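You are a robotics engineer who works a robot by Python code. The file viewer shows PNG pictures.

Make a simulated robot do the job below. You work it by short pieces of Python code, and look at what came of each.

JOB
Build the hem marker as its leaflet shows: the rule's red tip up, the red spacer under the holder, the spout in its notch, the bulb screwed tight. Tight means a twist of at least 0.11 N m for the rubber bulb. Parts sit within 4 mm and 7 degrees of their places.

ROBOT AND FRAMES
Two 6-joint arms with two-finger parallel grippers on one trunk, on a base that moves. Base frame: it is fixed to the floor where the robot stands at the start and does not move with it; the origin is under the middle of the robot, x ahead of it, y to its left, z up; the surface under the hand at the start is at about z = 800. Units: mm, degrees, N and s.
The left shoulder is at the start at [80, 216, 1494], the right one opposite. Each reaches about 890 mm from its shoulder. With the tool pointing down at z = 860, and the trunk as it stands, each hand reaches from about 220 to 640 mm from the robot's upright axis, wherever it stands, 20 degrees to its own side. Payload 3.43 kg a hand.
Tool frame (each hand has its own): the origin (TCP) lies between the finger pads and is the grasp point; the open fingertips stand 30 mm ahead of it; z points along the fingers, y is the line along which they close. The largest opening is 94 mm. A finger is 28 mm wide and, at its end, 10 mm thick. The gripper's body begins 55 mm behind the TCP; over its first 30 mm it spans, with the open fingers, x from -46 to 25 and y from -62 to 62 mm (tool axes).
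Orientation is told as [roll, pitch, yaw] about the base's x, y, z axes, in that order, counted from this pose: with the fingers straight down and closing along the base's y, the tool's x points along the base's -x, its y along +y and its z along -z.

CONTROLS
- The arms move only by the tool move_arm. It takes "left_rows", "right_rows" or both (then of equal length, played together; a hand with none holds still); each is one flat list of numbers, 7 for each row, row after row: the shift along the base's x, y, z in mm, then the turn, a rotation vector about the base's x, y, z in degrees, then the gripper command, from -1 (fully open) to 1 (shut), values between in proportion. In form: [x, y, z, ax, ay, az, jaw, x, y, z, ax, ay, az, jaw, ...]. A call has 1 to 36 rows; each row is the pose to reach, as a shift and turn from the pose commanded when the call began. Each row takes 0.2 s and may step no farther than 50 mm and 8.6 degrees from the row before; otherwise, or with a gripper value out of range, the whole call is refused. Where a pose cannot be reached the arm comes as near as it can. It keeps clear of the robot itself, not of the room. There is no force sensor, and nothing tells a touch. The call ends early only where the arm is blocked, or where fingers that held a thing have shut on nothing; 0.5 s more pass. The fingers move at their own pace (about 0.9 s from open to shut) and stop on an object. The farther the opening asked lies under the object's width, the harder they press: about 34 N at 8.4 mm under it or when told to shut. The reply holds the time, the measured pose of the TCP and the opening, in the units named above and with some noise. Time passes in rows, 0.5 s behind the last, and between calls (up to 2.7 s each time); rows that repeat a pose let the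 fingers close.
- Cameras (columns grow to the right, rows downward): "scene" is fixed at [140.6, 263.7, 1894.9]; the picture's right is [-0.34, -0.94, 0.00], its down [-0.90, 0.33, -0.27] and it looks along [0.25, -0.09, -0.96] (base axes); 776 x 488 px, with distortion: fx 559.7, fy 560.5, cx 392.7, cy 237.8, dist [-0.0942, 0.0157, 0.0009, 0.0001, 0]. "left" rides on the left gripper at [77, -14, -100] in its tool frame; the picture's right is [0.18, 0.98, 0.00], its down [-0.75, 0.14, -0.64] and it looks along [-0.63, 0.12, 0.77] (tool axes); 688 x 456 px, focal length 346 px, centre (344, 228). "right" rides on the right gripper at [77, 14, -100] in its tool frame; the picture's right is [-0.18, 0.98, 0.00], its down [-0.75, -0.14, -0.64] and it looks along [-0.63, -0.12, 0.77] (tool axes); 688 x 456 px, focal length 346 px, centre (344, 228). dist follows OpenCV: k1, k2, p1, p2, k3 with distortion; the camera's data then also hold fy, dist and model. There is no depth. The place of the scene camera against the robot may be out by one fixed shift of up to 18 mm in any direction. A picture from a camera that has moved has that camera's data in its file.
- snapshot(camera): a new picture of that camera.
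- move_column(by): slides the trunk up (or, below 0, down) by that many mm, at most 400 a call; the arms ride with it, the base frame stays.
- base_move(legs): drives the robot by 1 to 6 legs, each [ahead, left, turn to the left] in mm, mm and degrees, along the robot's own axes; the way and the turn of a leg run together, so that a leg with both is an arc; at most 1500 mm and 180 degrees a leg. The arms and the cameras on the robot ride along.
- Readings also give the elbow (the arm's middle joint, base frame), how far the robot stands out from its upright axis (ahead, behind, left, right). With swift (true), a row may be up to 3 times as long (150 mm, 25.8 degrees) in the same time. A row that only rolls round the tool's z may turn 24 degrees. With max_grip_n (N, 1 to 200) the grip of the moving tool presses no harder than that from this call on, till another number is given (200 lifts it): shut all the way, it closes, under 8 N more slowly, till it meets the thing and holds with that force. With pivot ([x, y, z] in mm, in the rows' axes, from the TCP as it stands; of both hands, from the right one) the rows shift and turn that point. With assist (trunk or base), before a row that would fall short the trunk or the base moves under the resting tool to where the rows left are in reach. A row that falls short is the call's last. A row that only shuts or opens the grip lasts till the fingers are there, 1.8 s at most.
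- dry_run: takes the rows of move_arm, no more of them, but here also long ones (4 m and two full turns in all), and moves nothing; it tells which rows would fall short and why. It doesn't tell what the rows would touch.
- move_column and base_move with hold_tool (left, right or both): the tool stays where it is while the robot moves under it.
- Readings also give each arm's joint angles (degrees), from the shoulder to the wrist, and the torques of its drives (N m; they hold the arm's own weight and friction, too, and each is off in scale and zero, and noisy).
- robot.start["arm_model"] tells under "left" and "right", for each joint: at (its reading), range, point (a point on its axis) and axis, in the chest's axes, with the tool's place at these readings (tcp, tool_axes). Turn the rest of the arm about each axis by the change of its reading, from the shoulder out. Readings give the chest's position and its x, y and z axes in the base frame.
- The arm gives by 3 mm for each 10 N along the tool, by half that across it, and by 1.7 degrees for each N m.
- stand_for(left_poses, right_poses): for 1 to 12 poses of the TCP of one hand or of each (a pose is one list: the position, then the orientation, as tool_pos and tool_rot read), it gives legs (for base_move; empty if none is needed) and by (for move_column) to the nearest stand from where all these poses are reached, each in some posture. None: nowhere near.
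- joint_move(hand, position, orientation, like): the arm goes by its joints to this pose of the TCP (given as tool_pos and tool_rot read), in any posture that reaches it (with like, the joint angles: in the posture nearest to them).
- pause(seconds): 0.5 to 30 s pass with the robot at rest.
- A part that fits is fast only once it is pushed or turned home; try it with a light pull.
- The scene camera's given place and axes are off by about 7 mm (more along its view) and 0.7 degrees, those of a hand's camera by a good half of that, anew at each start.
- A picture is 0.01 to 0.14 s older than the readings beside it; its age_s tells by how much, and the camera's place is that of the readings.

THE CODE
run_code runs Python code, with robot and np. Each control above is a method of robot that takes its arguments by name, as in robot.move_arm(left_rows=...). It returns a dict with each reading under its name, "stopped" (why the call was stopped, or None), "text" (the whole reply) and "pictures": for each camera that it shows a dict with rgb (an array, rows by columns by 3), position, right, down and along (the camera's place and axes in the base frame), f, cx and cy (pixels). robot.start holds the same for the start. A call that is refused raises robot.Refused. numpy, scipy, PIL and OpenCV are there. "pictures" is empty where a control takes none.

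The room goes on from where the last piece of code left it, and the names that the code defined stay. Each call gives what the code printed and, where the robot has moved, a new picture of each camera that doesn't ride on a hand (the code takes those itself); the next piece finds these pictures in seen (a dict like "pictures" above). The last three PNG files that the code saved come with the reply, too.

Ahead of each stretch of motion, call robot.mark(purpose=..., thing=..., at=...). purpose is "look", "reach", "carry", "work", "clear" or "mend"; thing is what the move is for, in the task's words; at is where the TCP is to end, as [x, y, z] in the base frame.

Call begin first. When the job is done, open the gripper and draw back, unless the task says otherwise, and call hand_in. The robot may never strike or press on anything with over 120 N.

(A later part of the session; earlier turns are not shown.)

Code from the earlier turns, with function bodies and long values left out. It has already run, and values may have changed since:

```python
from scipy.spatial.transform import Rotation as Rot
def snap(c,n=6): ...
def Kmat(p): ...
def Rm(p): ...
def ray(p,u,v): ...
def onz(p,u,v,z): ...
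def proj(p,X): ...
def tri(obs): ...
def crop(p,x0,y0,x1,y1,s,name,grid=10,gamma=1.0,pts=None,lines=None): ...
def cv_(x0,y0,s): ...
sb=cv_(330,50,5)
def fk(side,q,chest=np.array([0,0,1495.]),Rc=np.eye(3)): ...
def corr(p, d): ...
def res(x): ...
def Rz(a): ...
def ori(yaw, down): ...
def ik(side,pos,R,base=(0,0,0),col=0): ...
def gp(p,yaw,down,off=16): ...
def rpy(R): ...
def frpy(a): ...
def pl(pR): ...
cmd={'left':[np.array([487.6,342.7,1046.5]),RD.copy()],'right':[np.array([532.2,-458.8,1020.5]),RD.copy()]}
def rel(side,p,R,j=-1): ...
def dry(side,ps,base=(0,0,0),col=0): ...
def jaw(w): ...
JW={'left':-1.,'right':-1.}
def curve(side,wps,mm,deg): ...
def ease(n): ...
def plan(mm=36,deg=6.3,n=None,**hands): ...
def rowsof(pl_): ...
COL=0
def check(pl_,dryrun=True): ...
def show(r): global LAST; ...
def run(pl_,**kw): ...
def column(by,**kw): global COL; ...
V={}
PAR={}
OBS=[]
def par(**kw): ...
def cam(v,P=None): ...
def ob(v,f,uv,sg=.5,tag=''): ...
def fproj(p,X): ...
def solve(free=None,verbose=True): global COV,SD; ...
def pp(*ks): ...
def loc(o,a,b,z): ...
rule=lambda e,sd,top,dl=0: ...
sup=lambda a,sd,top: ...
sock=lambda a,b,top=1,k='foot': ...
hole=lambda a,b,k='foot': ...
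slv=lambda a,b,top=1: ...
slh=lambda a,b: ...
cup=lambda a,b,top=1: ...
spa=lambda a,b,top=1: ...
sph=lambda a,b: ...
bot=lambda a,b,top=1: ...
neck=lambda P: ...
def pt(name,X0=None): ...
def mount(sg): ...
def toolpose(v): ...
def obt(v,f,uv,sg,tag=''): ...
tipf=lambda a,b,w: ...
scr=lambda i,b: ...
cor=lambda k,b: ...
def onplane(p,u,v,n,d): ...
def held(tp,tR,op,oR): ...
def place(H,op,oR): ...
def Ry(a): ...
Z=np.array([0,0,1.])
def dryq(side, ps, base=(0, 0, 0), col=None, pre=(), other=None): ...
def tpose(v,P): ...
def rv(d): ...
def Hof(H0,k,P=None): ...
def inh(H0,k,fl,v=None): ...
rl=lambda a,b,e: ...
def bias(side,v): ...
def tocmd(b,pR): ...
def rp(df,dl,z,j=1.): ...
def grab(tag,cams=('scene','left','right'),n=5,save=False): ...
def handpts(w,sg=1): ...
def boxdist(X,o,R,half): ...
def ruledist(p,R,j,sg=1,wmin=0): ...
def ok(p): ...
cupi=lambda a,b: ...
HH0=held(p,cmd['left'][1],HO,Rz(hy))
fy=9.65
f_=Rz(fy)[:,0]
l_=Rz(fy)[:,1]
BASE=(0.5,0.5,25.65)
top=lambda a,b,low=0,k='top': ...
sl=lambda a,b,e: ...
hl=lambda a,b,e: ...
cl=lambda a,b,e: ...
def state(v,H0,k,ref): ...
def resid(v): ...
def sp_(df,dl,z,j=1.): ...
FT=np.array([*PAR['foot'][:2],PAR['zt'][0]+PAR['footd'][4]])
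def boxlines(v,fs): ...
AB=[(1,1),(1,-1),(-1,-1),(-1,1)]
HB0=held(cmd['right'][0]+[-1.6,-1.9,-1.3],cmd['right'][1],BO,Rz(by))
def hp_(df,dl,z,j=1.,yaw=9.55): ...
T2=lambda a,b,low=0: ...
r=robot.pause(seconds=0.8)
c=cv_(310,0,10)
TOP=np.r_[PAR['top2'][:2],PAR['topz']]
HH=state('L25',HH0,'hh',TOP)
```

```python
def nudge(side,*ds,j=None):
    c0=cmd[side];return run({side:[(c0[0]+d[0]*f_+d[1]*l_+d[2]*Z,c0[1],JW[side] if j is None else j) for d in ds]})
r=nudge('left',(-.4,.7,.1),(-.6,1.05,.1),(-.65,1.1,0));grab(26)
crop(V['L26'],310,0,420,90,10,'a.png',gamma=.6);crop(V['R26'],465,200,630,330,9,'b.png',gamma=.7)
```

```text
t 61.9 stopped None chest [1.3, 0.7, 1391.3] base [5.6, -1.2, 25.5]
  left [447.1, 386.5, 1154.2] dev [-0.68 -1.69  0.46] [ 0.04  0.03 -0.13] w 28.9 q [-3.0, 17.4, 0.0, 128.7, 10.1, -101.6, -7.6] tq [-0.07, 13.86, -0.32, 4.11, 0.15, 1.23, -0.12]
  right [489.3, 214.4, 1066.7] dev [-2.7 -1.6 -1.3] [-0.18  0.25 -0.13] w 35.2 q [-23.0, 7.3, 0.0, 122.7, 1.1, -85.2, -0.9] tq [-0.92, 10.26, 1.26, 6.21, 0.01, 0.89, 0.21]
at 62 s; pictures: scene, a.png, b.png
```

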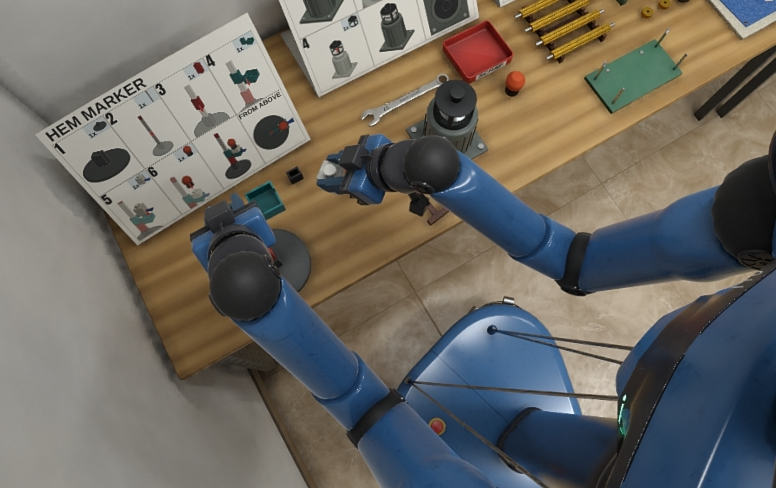

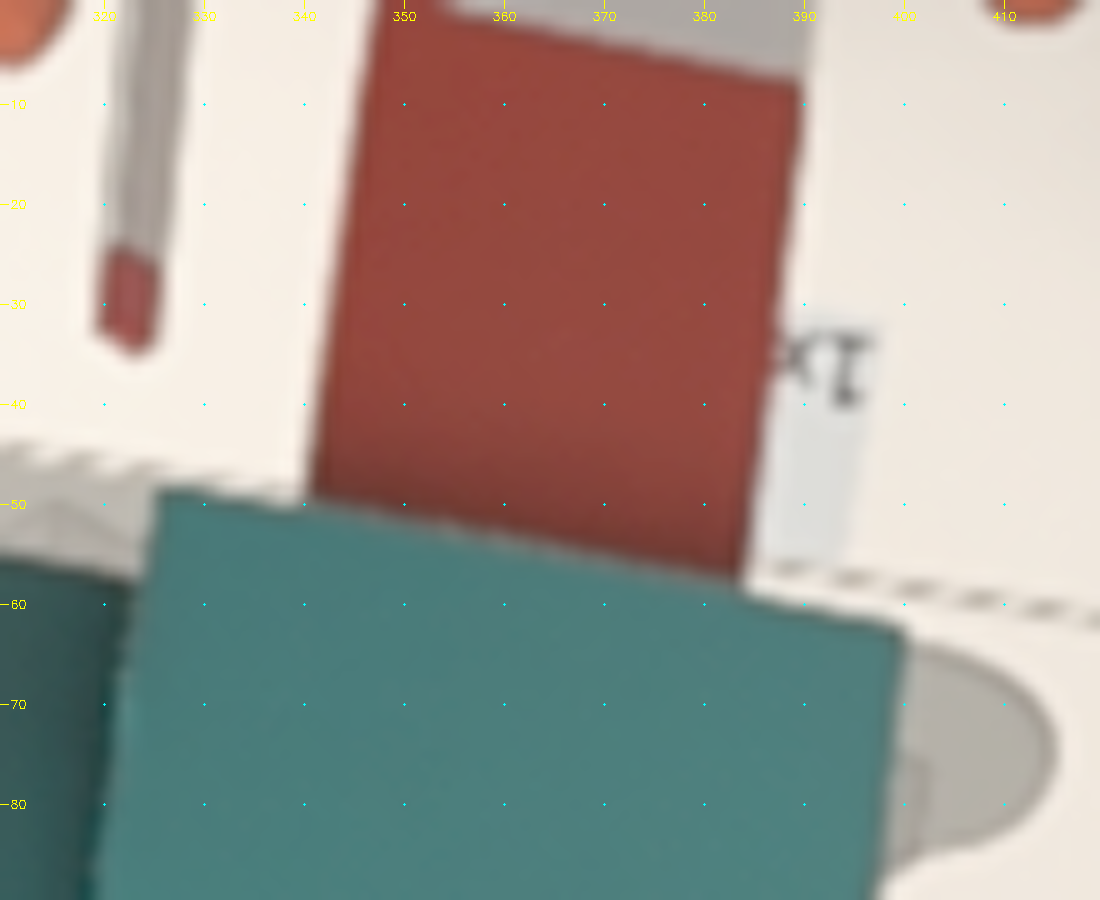

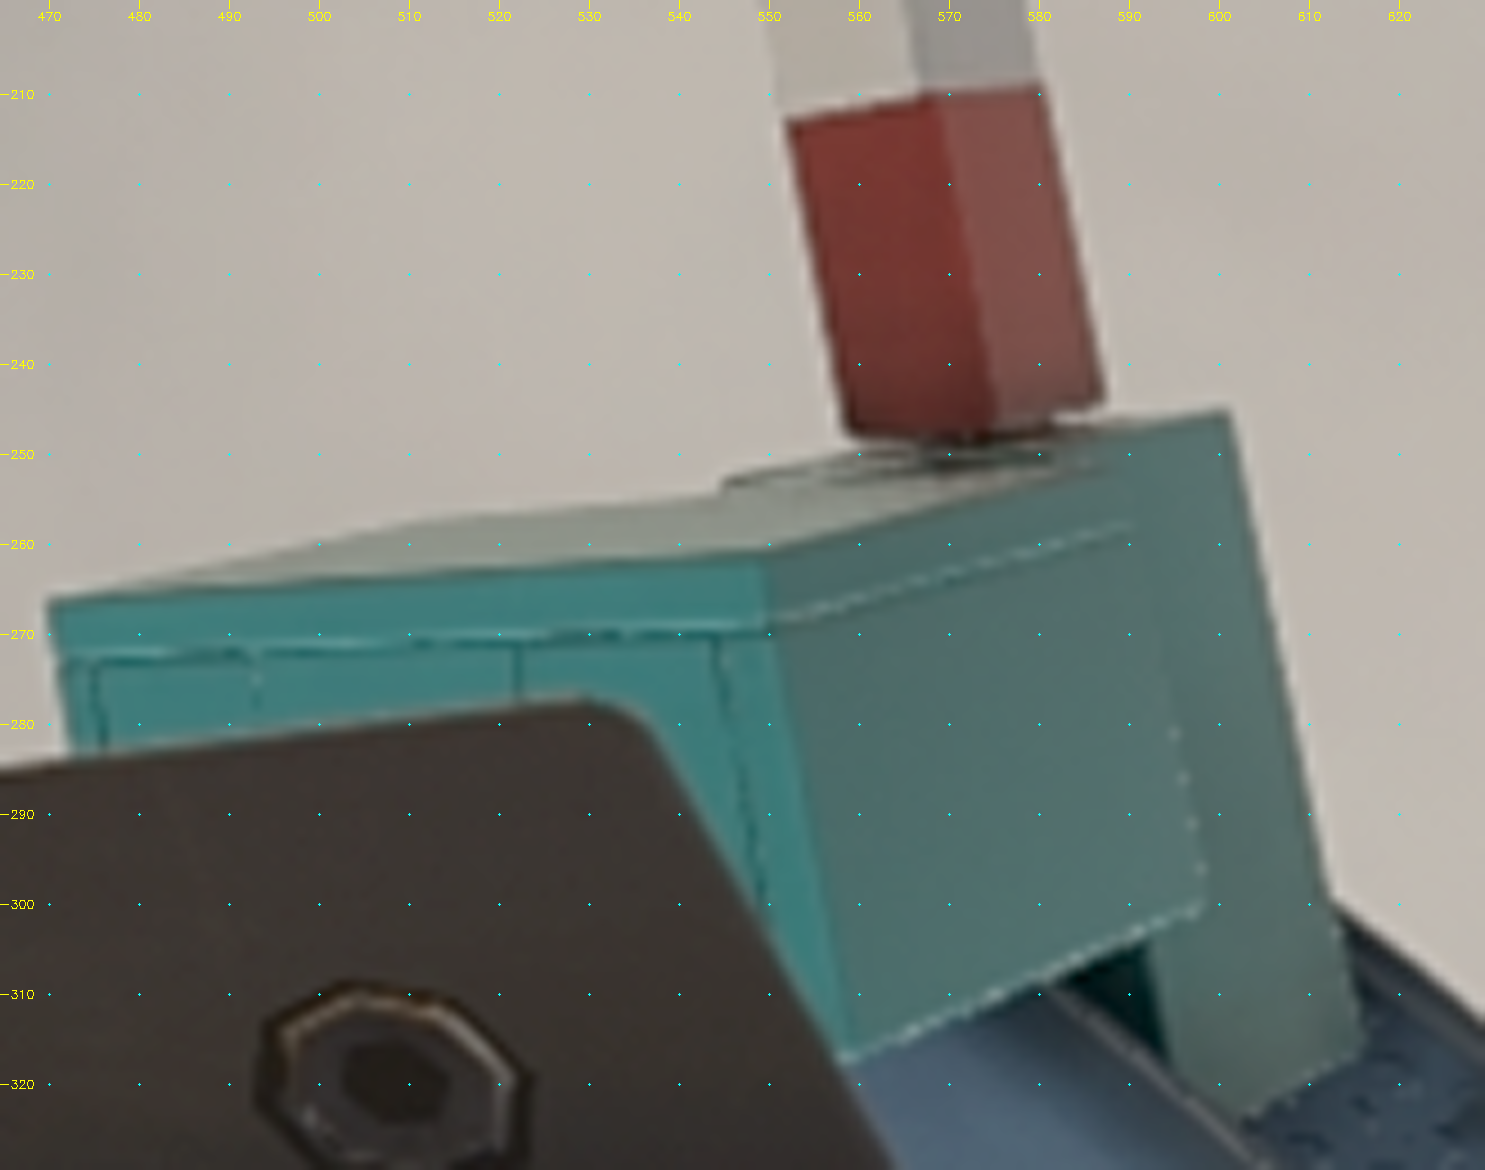

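```python
r=nudge('left',(-.4,0,-.7),(-.45,0,-1.8),(-.45,0,-3.5),(-.45,0,-5.5));grab(27)
crop(V['L27'],310,0,420,90,8,'a.png',gamma=.6);crop(V['R27'],465,200,630,330,6,'b.png',gamma=.7)
```

```text
t 63.0 stopped None chest [1.3, 0.8, 1391.2] base [5.6, -1.2, 25.5]
  left [446.1, 386.0, 1148.8] dev [-1.23 -2.11  0.56] [0.18 0.06 0.01] w 28.9 q [-3.1, 16.5, 0.0, 128.6, 9.9, -100.6, -7.7] tq [0.35, 13.18, -0.51, 4.18, 0.23, 1.3, -0.1]
  right [489.3, 214.4, 1066.7] dev [-2.7 -1.6 -1.3] [-0.18  0.25 -0.13] w 35.2 q [-23.0, 7.3, 0.0, 122.7, 1.1, -85.2, -0.9] tq [-0.62, 10.34, 1.23, 7.28, 0.03, 0.86, 0.18]
at 63 s; pictures: scene, a.png, b.png
```

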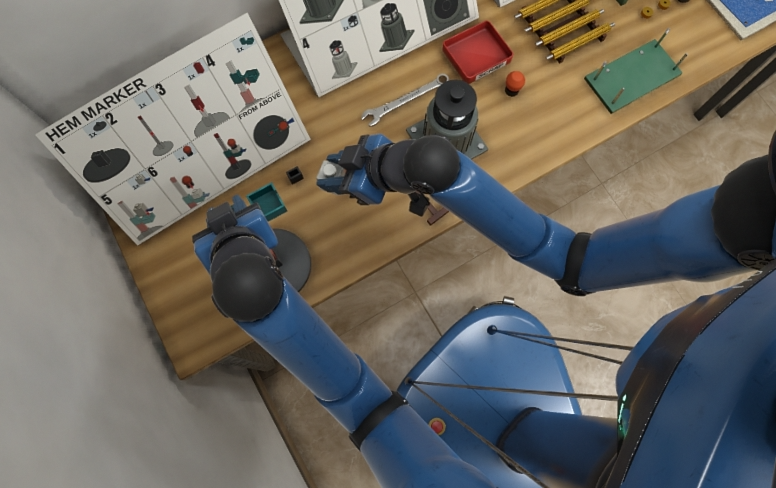

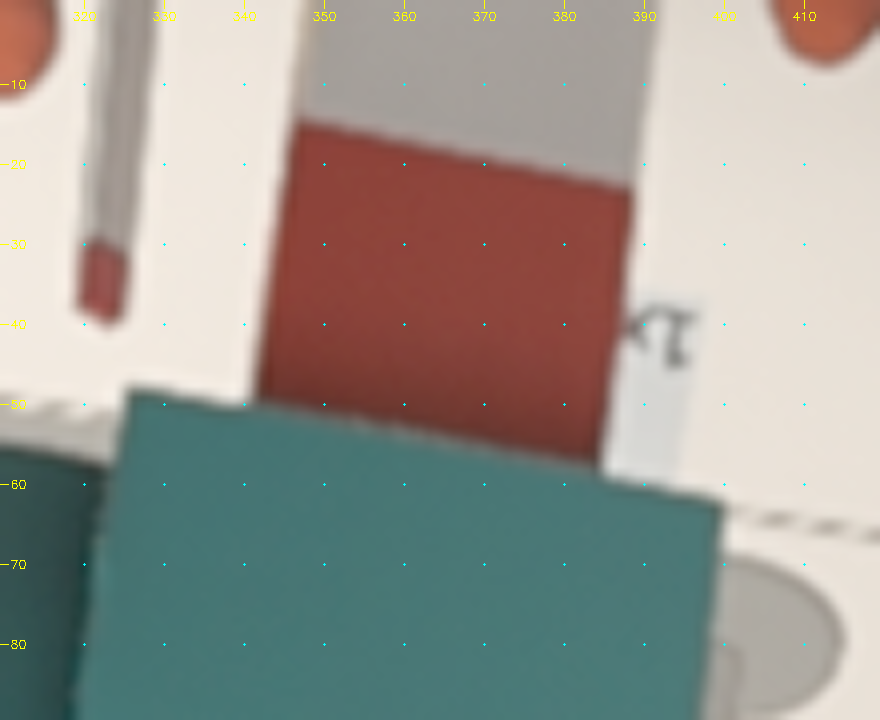

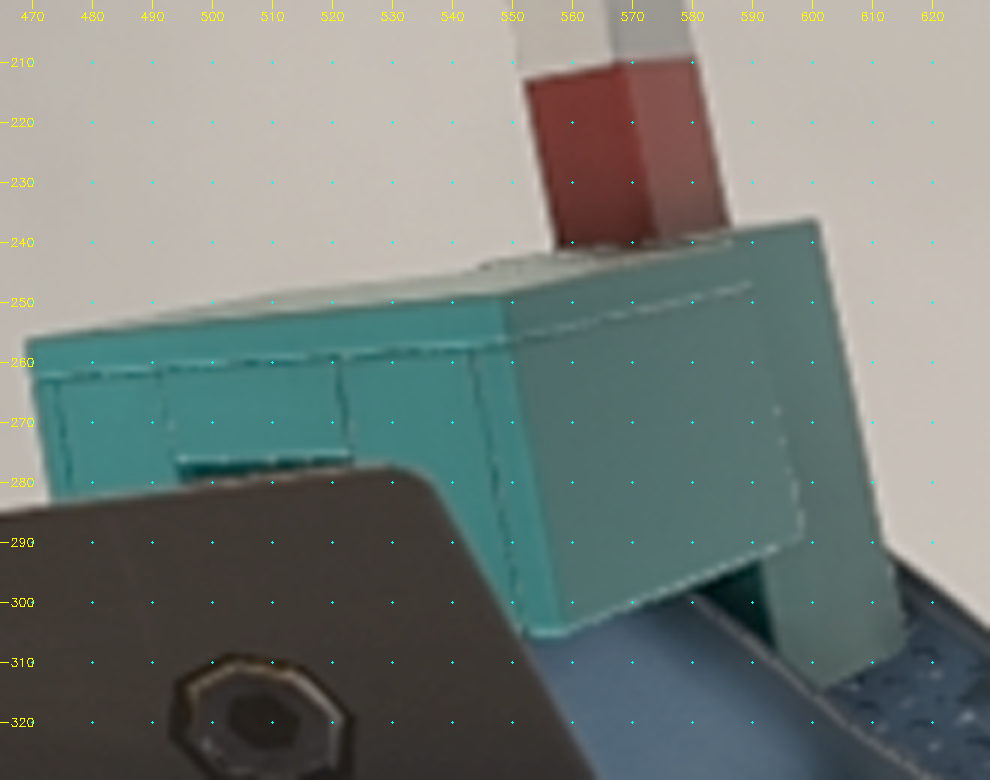

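```python
p20=plan(n=13,left=[(cmd['left'][0]+[-.2,0,-173.8],cmd['left'][1])]);check(p20)
if ok(p20):
    robot.mark(purpose='carry',thing='holder',at=[float(v) for v in p20['left'][-1][0]])
    r=run(p20);grab(28,save=True);print(bias('','L28')[0])
```

```text
left 13 rows step 16.7 0.0 D 367.0 446.0 j1 -3.0 -3.0 bend [99 98 95 92 89 86 83 80 77 74 71 69 69]
every row is in reach
t 66.1 stopped None chest [0.8, 0.3, 1391.3] base [5.6, -1.2, 25.5]
  left [446.7, 385.8, 975.6] dev [-0.43 -2.31  1.16] [ 0.25  0.07 -0.02] w 28.9 q [-3.0, 1.3, 0.0, 111.9, 10.5, -69.2, -13.4] tq [0.64, 9.5, -0.62, 4.78, 0.3, 1.04, -0.07]
  right [489.0, 214.1, 1067.0] dev [-3.  -1.9 -1. ] [-0.18  0.25 -0.13] w 35.2 q [-23.0, 7.3, 0.0, 122.7, 1.1, -85.2, -0.9] tq [-0.77, 10.78, 1.61, 7.06, 0.01, 0.9, 0.3]
[-0.58 -3.61  1.97]
at 66 s; pictures: scene, scene.png, left.png, right.png
```

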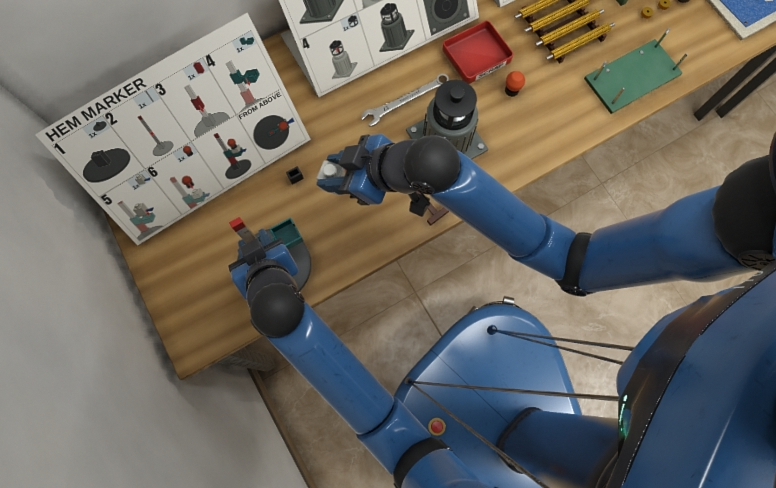

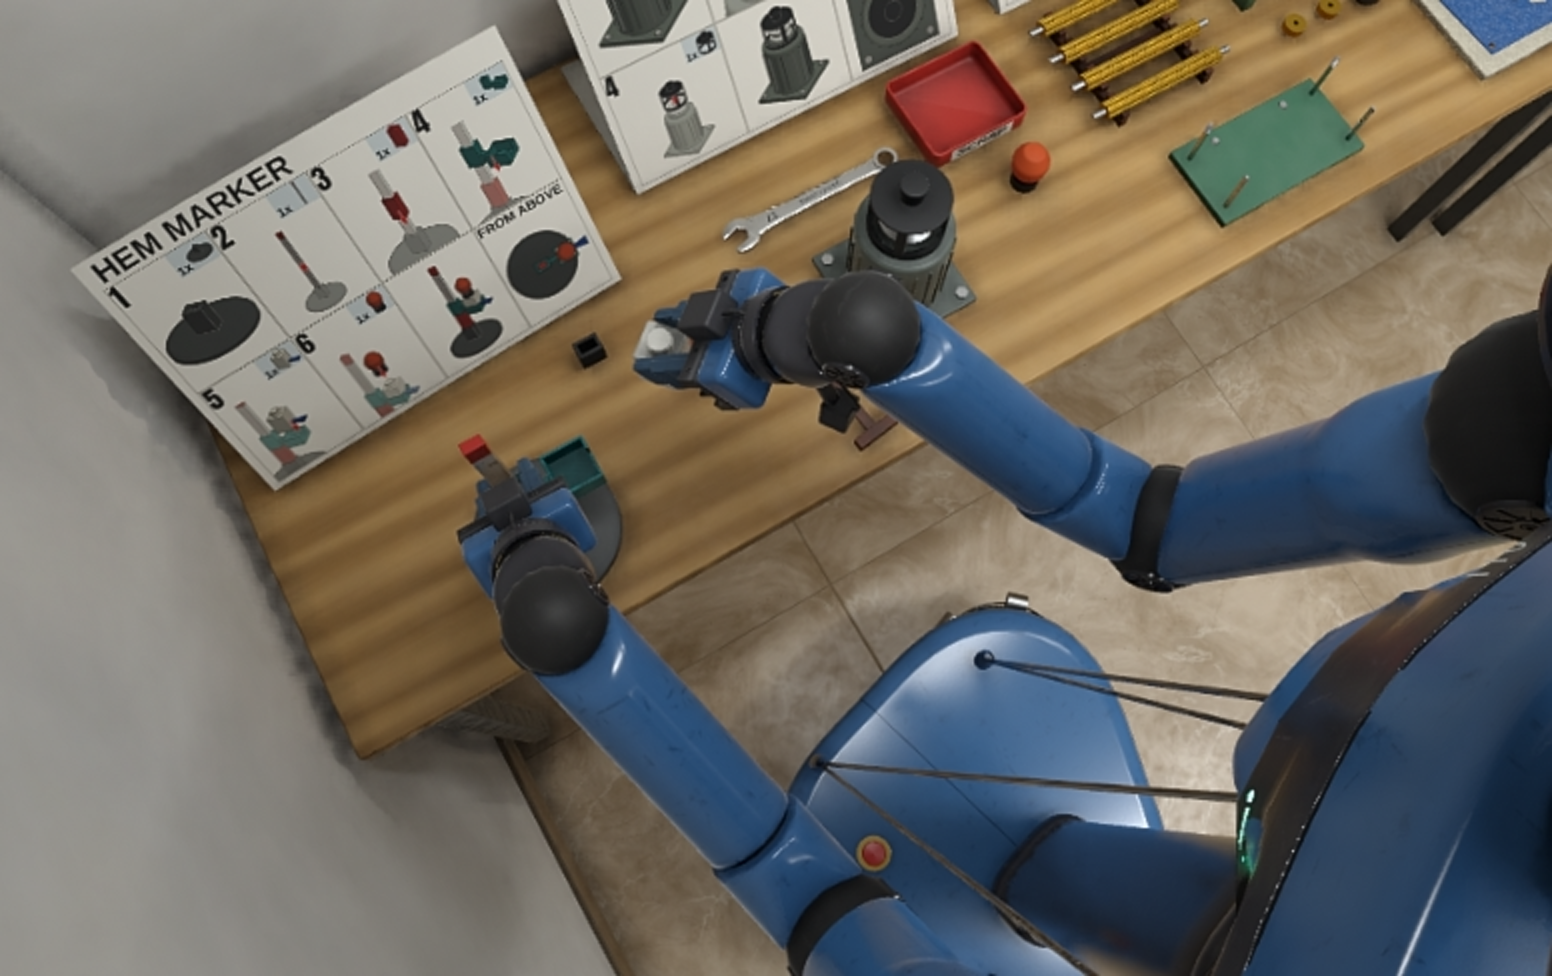

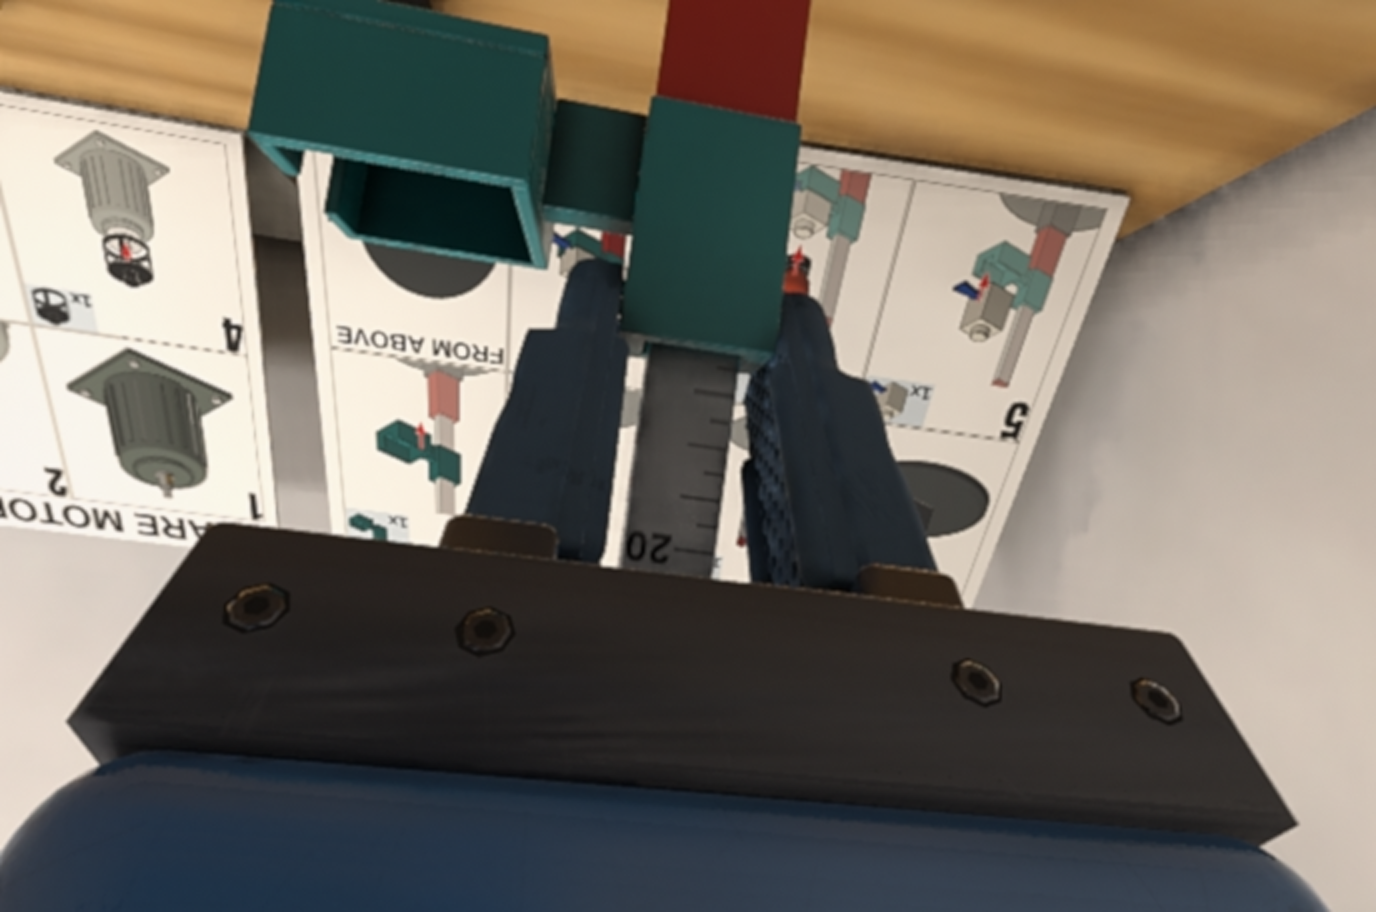

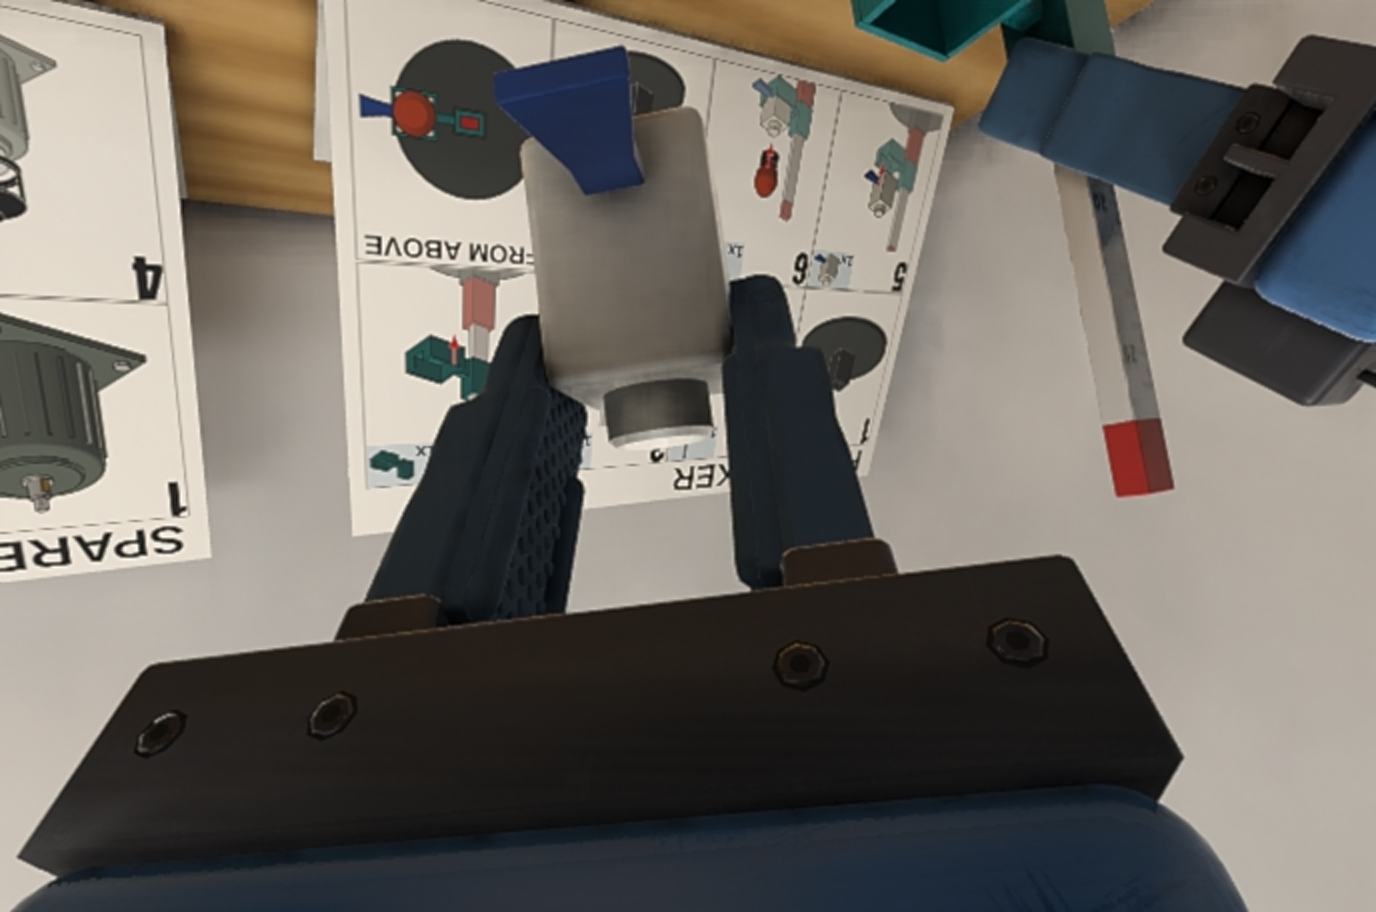

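```python
SB=np.array([*FT[:2],916.4]);CUP=SB-53.6*l_-.5*l_
bR=(np.array([-1.8,-1.0,-1.0]),np.eye(3))
def bp_(df,dl,z,yaw=99.4,j=1.): return (*tocmd(bR,place(HB0,CUP+df*f_+dl*l_+z*Z,Rz(yaw))),j)
p21=plan(n=14,right=[bp_(3,-22,40,94),bp_(0,0,29)]);p21['right'].append(p21['right'][-1]);check(p21)
pt_={'right':p21['right']+[bp_(0,0,15),bp_(0,0,0)]};print(robot.dry_run(**rowsof(pt_))['text'])
from scipy.spatial import cKDTree
def handsdist(lp,lR,lw,rows,wmin=0):
    T=cKDTree(lp+handpts(lw,1)@lR.T);return [int(T.query(p+handpts(max(wmin,47*(1-j)),-1)@R.T)[0].min()) for p,R,j in rows]
print(handsdist(cmd['left'][0]+[-.6,-2.5,1],cmd['left'][1],29,pt_['right'][8:],35))
```

```text
right 15 rows step 14.0 4.4 D 396.0 527.0 j1 -23.0 -18.0 bend [85 85 84 84 84 84 84 84 84 84 84 84 83 83 83]
every row is in reach
every row is in reach
[40, 33, 28, 22, 12, 8, 8, 8, 8]
at 66 s; pictures: scene
```

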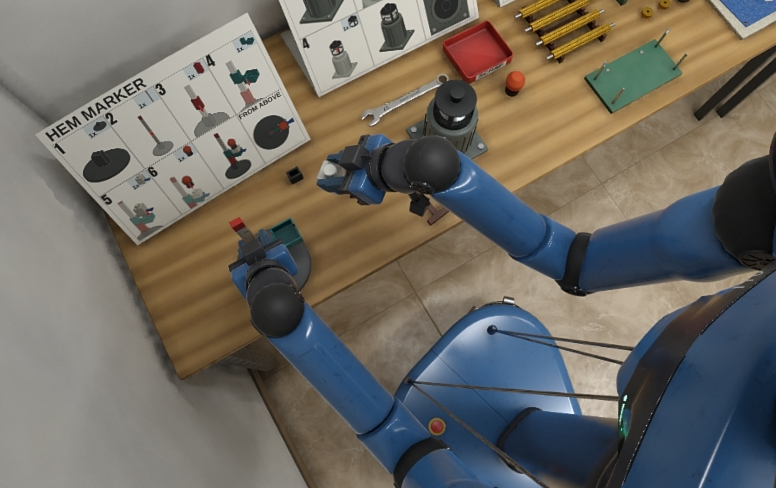

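```python
robot.mark(purpose='carry',thing='chalk bottle with the spout',at=[float(v) for v in bp_(0,0,3)[0]])
r=run(p21);grab(29)
crop(V['L29'],20,0,340,270,4,'a.png',gamma=.6,grid=20);crop(V['R29'],220,0,400,130,7,'b.png',gamma=.6)
```

```text
t 69.2 stopped None chest [1.0, 0.6, 1391.3] base [5.6, -1.2, 25.5]
  left [446.6, 385.9, 975.6] dev [-0.53 -2.21  1.16] [ 0.12 -0.05 -0.26] w 28.9 q [-3.0, 1.2, 0.0, 112.0, 10.5, -69.2, -13.4] tq [0.33, 9.44, -0.66, 4.47, 0.15, 0.66, -0.06]
  right [468.6, 317.2, 1008.0] dev [-2.36 -0.71  0.5 ] [-0.23  0.18  0.01] w 35.2 q [-20.0, 20.3, 0.0, 92.4, 35.0, -83.8, -48.3] tq [-0.47, 14.82, 1.28, 7.38, 0.65, 0.57, 0.22]
at 69 s; pictures: scene, a.png, b.png
```

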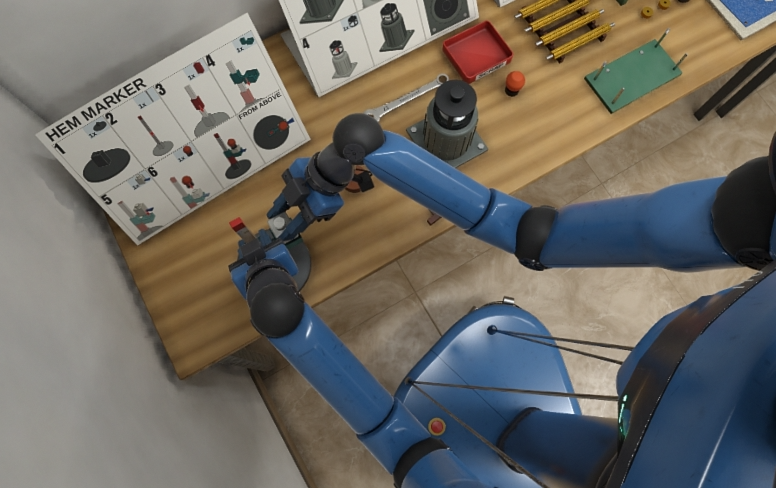

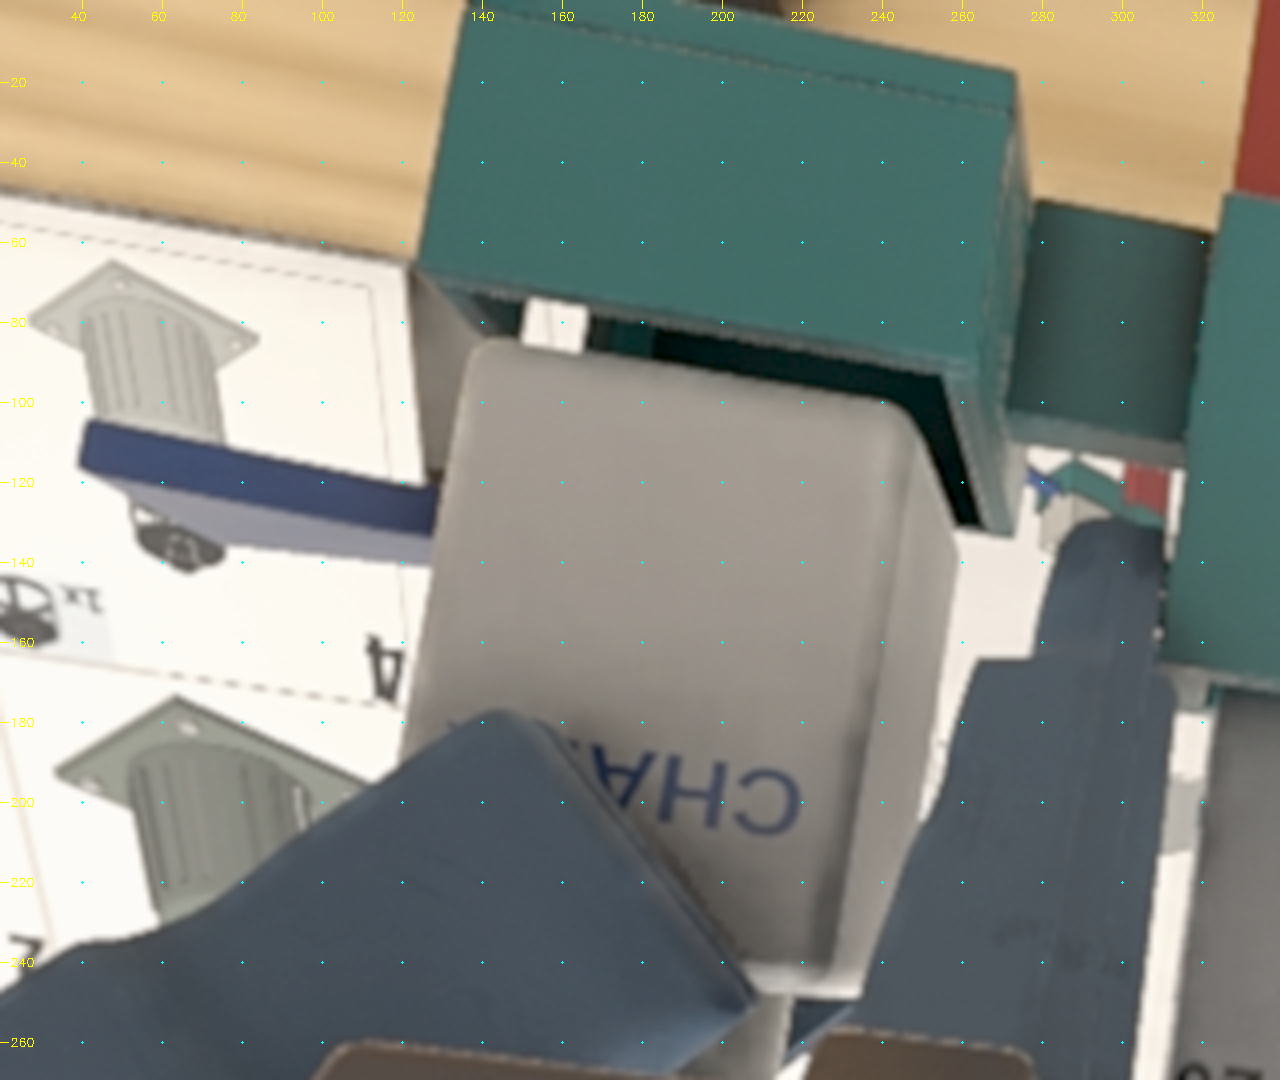

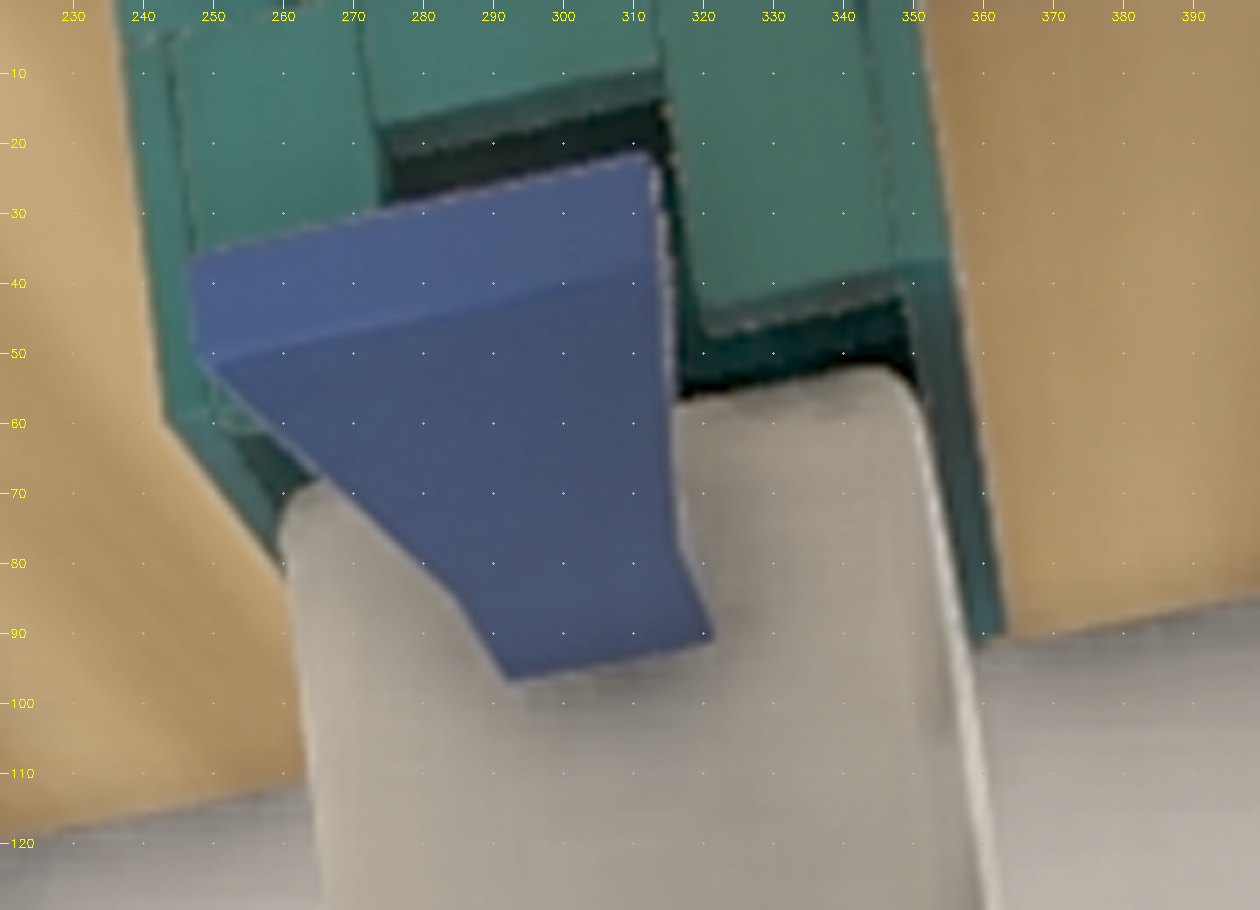

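```python
par(hb=(np.zeros(6),[1,.3,1,.3,.6,.3]),bw=(34.2,.5))
bl=lambda a,b,e:(lambda P:np.array([a*P['bw'][0]/2,b*P['bw'][0]/2,.4+e*47.5]))
c=cv_(220,0,7)
for f,q in [(cl(1,-1,1),(164,418)),(cl(-1,-1,1),(953,255)),(cl(-1,1,1),(1007,637))]: ob('R29',inh(HH0,'hh',f,'L29'),c(*q),.4,str(q))
for f,q in [(bl(-1,-1,0),(275,490)),(bl(-1,1,0),(916,352))]: obt('RT',inh(HB0,'hb',f),c(*q),.7,'hb')
c=cv_(20,0,4)
for f,q in [(bl(-1,1,0),(472,333)),(bl(1,-1,0),(962,545)),(bl(1,1,0),(905,402))]: ob('L29',inh(HB0,'hb',f,'R29'),c(*q),.8,str(q))
solve(['nL29','nR29','hb','bw'],False);pp('hb','bw');resid('L29');resid('R29')
p,R=tpose('L29',PAR);CUP=p+R@(HH[0]+HH[1]@[0,-PAR['holdd'][5],0]);print(CUP,Rot.from_matrix(R@HH[1]).as_euler('xyz',degrees=True));HB=state('R29',HB0,'hb',CUP)
```

```text
hb [-0.51  0.14  0.43 -0.12  0.09  0.1 ] +- [0.42 0.21 0.28 0.27 0.41 0.28]
bw [34.62] +- [0.24]
L29 [[-0.6, -0.7], [-0.4, -0.4], [0.9, 0.4]]
R29 [[-0.2, 0.2], [-0.1, -0.6], [0.4, -0.0]]
[465.89 333.63 918.27] [-0.16 -0.14  9.21]
R29 offset f,l,z [-0.9  -0.9  27.93] rpy [ 0.13  0.46 99.45] bias [-2.75 -1.47 -0.53]
at 69 s; pictures: none, as the robot has not moved
```

```python
r=nudge('right',(.6,.6,-.8),(.7,.7,-2.2),(.7,.7,-5),(.7,.7,-10),(.7,.7,-16),(.7,.7,-21),(.7,.7,-24.5),(.7,.7,-26.5));grab(30)
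crop(V['L30'],20,0,420,270,3,'a.png',gamma=.6,grid=20);crop(V['R30'],220,0,400,150,6,'b.png',gamma=.6)
```

```text
t 71.2 stopped None chest [0.3, -0.2, 1392.5] base [5.6, -1.3, 25.5]
  left [446.7, 385.6, 975.5] dev [-0.43 -2.51  1.06] [ 0.4  -0.01  0.02] w 28.9 q [-3.1, 1.2, 0.0, 111.9, 10.2, -69.1, -13.4] tq [0.61, 9.81, -0.28, 4.47, 0.16, 0.53, 0.09]
  right [469.5, 317.0, 982.4] dev [-2.03 -1.71  1.4 ] [-0.02  0.14  0.14] w 35.2 q [-19.9, 19.4, 0.0, 89.1, 35.4, -80.2, -50.9] tq [-0.16, 12.6, 1.61, 5.86, 0.22, 0.29, 0.22]
at 71 s; pictures: scene, a.png, b.png
```

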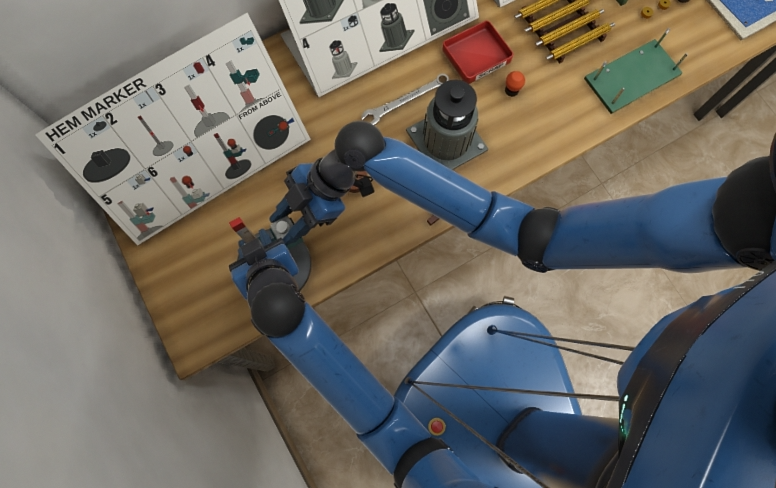

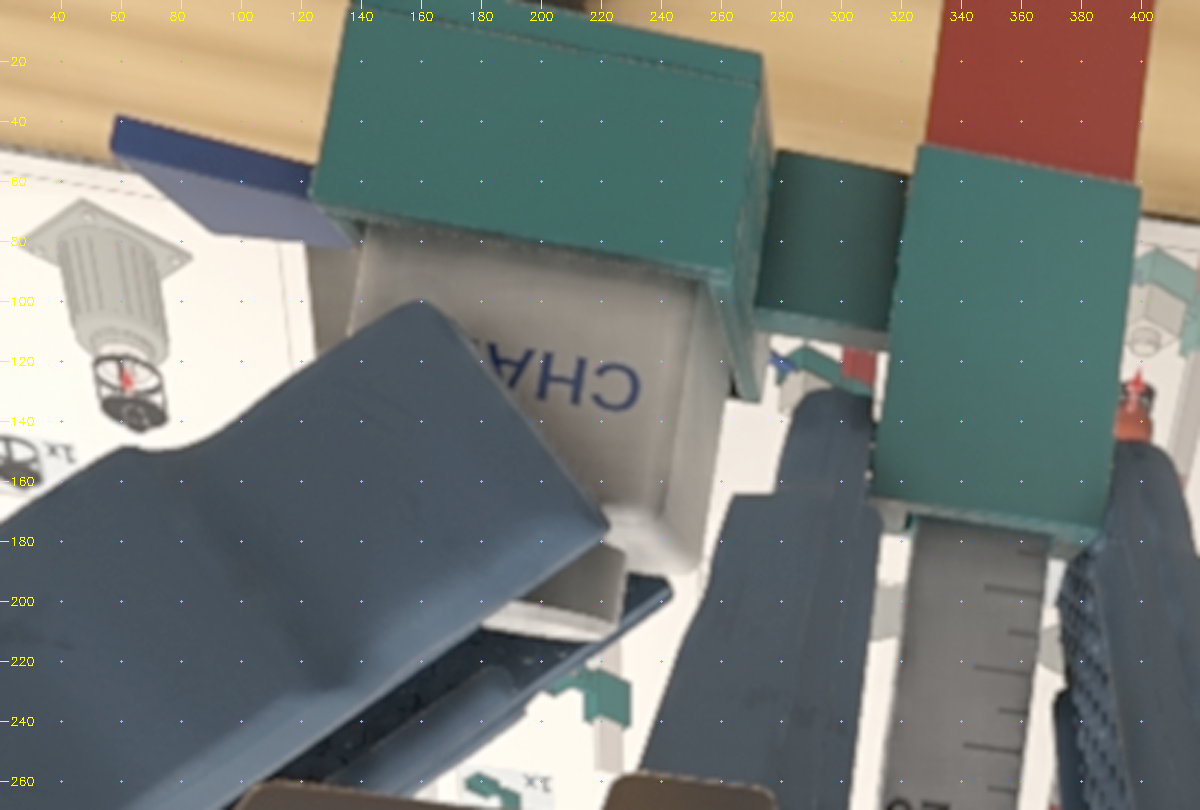

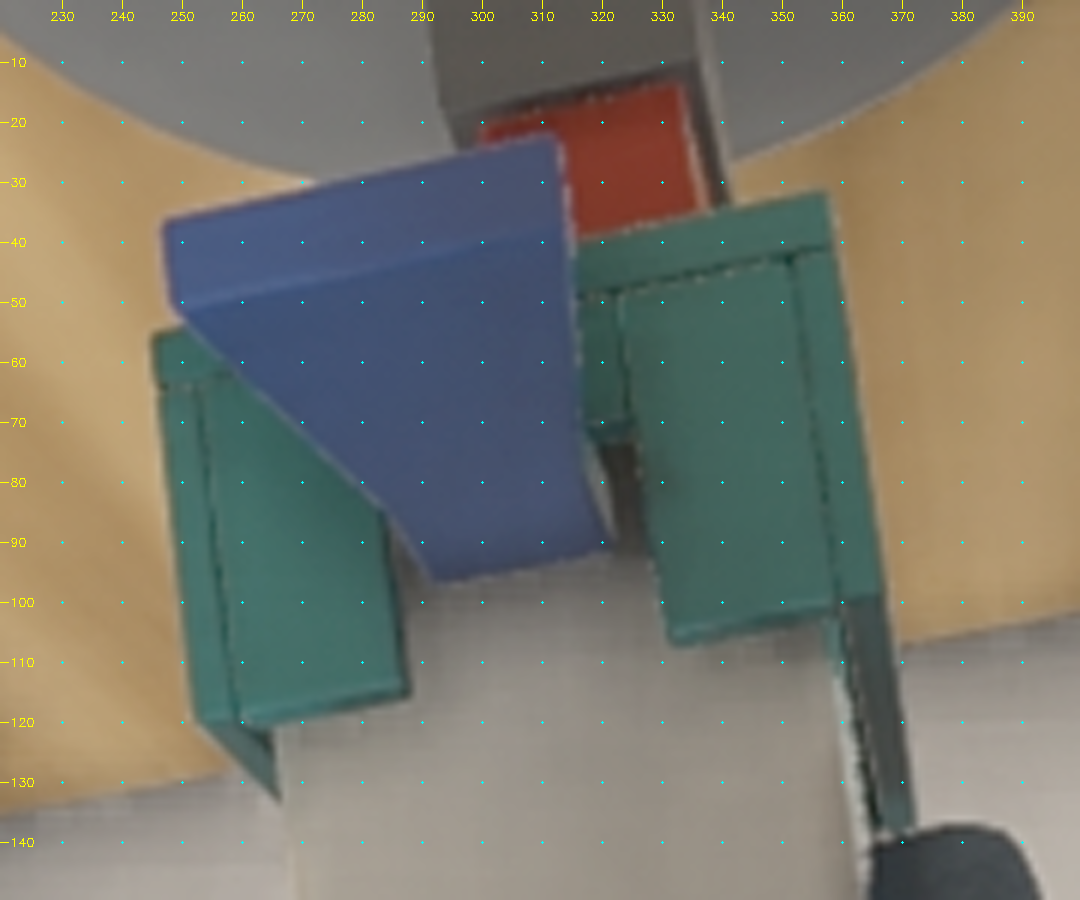

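```python
c=cv_(220,0,6)
for f,q in [(cl(1,-1,0),(151,332)),(cl(-1,-1,0),(828,190)),(cl(-1,-1,1),(882,592)),(cl(1,-1,1),(194,722))]: ob('R30',inh(HH0,'hh',f,'L30'),c(*q),.4,str(q))
par(nL30=(np.zeros(6),[.4]*3+[.08]*3));solve(['nL30','nR30'],False)
p,R=tpose('L30',PAR);CUP=p+R@(HH[0]+HH[1]@[0,-PAR['holdd'][5],0]);SB=p+R@HH[0];print(CUP,SB);state('R30',HB0,'hb',CUP)
c=cv_(560,110,8)
print('bulb',tri([(cam('S0'),*sb(928,156)),(cam('R0'),*c(466,384))]),'top',tri([(cam('S0'),*sb(934,135)),(cam('R0'),*c(565,475))]))
print('collar',[onz(cam('R0'),*c(*q),800.8) for q in [(130,275),(200,160),(355,113)]],[onz(cam('S0'),*sb(*q),800.8) for q in [(876,205),(910,233),(943,212)]])
gL=(np.r_[(SB+15*l_)[:2],964]+[.6,2,-.8],ori(fy-90,45))
for dn in (45,40,35,50): print(dn,np.array(ik('left',gL[0],ori(fy-90,dn),BASE,COL)),np.array(ik('left',gL[0],ori(fy-90,dn),BASE,COL+40)))
c0=cmd['left']
p22=plan(n=20,left=[(c0[0]-40*f_+3*l_+4*Z,ori(8,45),jaw(40)),(np.r_[(SB-42*f_+45*l_)[:2],972],ori(-36,45),jaw(44)),(gL[0]+30*l_-2*f_+2*Z,ori(fy-87,45)),gL]);check(p22)
print([int(ruledist(*w,1,38)) for w in p22['left']]);print([int(boxdist(p+handpts(max(38,47*(1-j)))@R.T,SB+22*Z,Rz(fy),[10.4,14.3,22])) for p,R,j in p22['left']])
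```

```text
[466.49 333.36 917.23] [457.86 386.3  917.33]
R30 offset f,l,z [ 0.06 -0.75  4.01] rpy [ 0.01  0.24 99.38] bias [-1.9  -2.49  0.95]
bulb (array([ 652.83, -222.61,  839.99]), [0.24815483612342432, 0.24815483612368766]) top (array([ 653.82, -221.82,  856.94]), [0.41997565925449565, 0.4199756592543522])
collar [array([ 656.23, -238.4 ,  800.8 ]), array([ 641.68, -233.78,  800.8 ]), array([ 638.77, -217.08,  800.8 ])] [array([ 657.19, -208.27,  800.8 ]), array([ 639.22, -216.8 ,  800.8 ]), array([ 643.88, -235.14,  800.8 ])]
45 [621.57   9.31  33.87  61.95 111.87] [640.89   9.31  34.6   53.49 106.17]
40 [632.37  10.44  35.12  57.41 111.66] [652.18  10.44  36.53  47.67 105.92]
35 [643.49  11.43  36.61  52.22 111.44] [663.82  11.43  39.05  40.47 105.47]
50 [611.2    8.06  32.79  65.97 112.07] [630.07   8.06  33.01  58.41 106.33]
left 20 rows step 22.8 7.1 D 415.0 626.0 j1 -2.0 17.0 bend [ 69  70  71  72  74  77  81  86  90  94  97 101 104 106 109 110 111 112 112 112]
every row is in reach
[7, 8, 16, 16, 17, 18, 20, 23, 26, 28, 26, 24, 21, 18, 15, 15, 16, 15, 15, 13]
[0, 4, 11, 11, 12, 13, 15, 18, 21, 24, 22, 20, 17, 14, 10, 8, 9, 10, 10, 10]
at 71 s; pictures: scene
```

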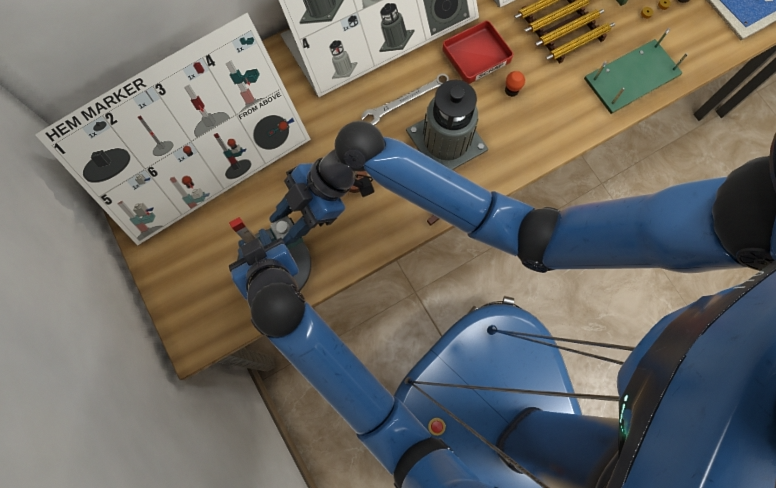

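```python
JW['left']=jaw(38)
p22=plan(n=20,left=[(c0[0]-40*f_+2*l_+4*Z,ori(8.5,45),jaw(40)),(np.r_[(SB-42*f_+47*l_)[:2],972],ori(-36,45),jaw(44)),(gL[0]+30*l_-2*f_+2*Z,ori(fy-87,45)),(*gL,jaw(40))])
p22['left']=[(c0[0],c0[1],jaw(38))]+p22['left']
if ok(p22):
    robot.mark(purpose='reach',thing='holder (to steady it for screwing the bulb)',at=[float(v) for v in gL[0]])
    r=run(p22);grab(31,save=True)
    sv=[loc([*SB[:2],fy],a*10.3,b*14.2,SB[2]+t*44) for t in (0,1) for a,b in AB]
    crop(V['L31'],240,20,460,300,4,'a.png',gamma=.6,grid=20,lines=boxlines('L31',sv));print(bias('','L31')[0])
```

```text
t 77.0 stopped None chest [0.6, 0.3, 1392.5] base [5.6, -1.2, 25.5]
  left [457.4, 401.4, 964.5] dev [ 1.46 -1.69  1.3 ] [-0.17 -0.17  0.09] w 40.8 q [9.2, 33.8, 0.0, 62.4, 43.9, -111.9, -103.9] tq [0.46, 17.2, -0.66, 4.63, 0.7, -0.08, -0.11]
  right [469.9, 318.3, 982.0] dev [-1.63 -0.41  1.  ] [-0.22  0.11 -0.06] w 35.2 q [-20.0, 19.4, 0.0, 89.0, 35.3, -80.2, -50.8] tq [-0.68, 14.15, 1.07, 5.99, 0.59, 0.39, 0.27]
[ 0.05 -2.76  1.27]
at 77 s; pictures: scene, left.png, right.png, a.png
```

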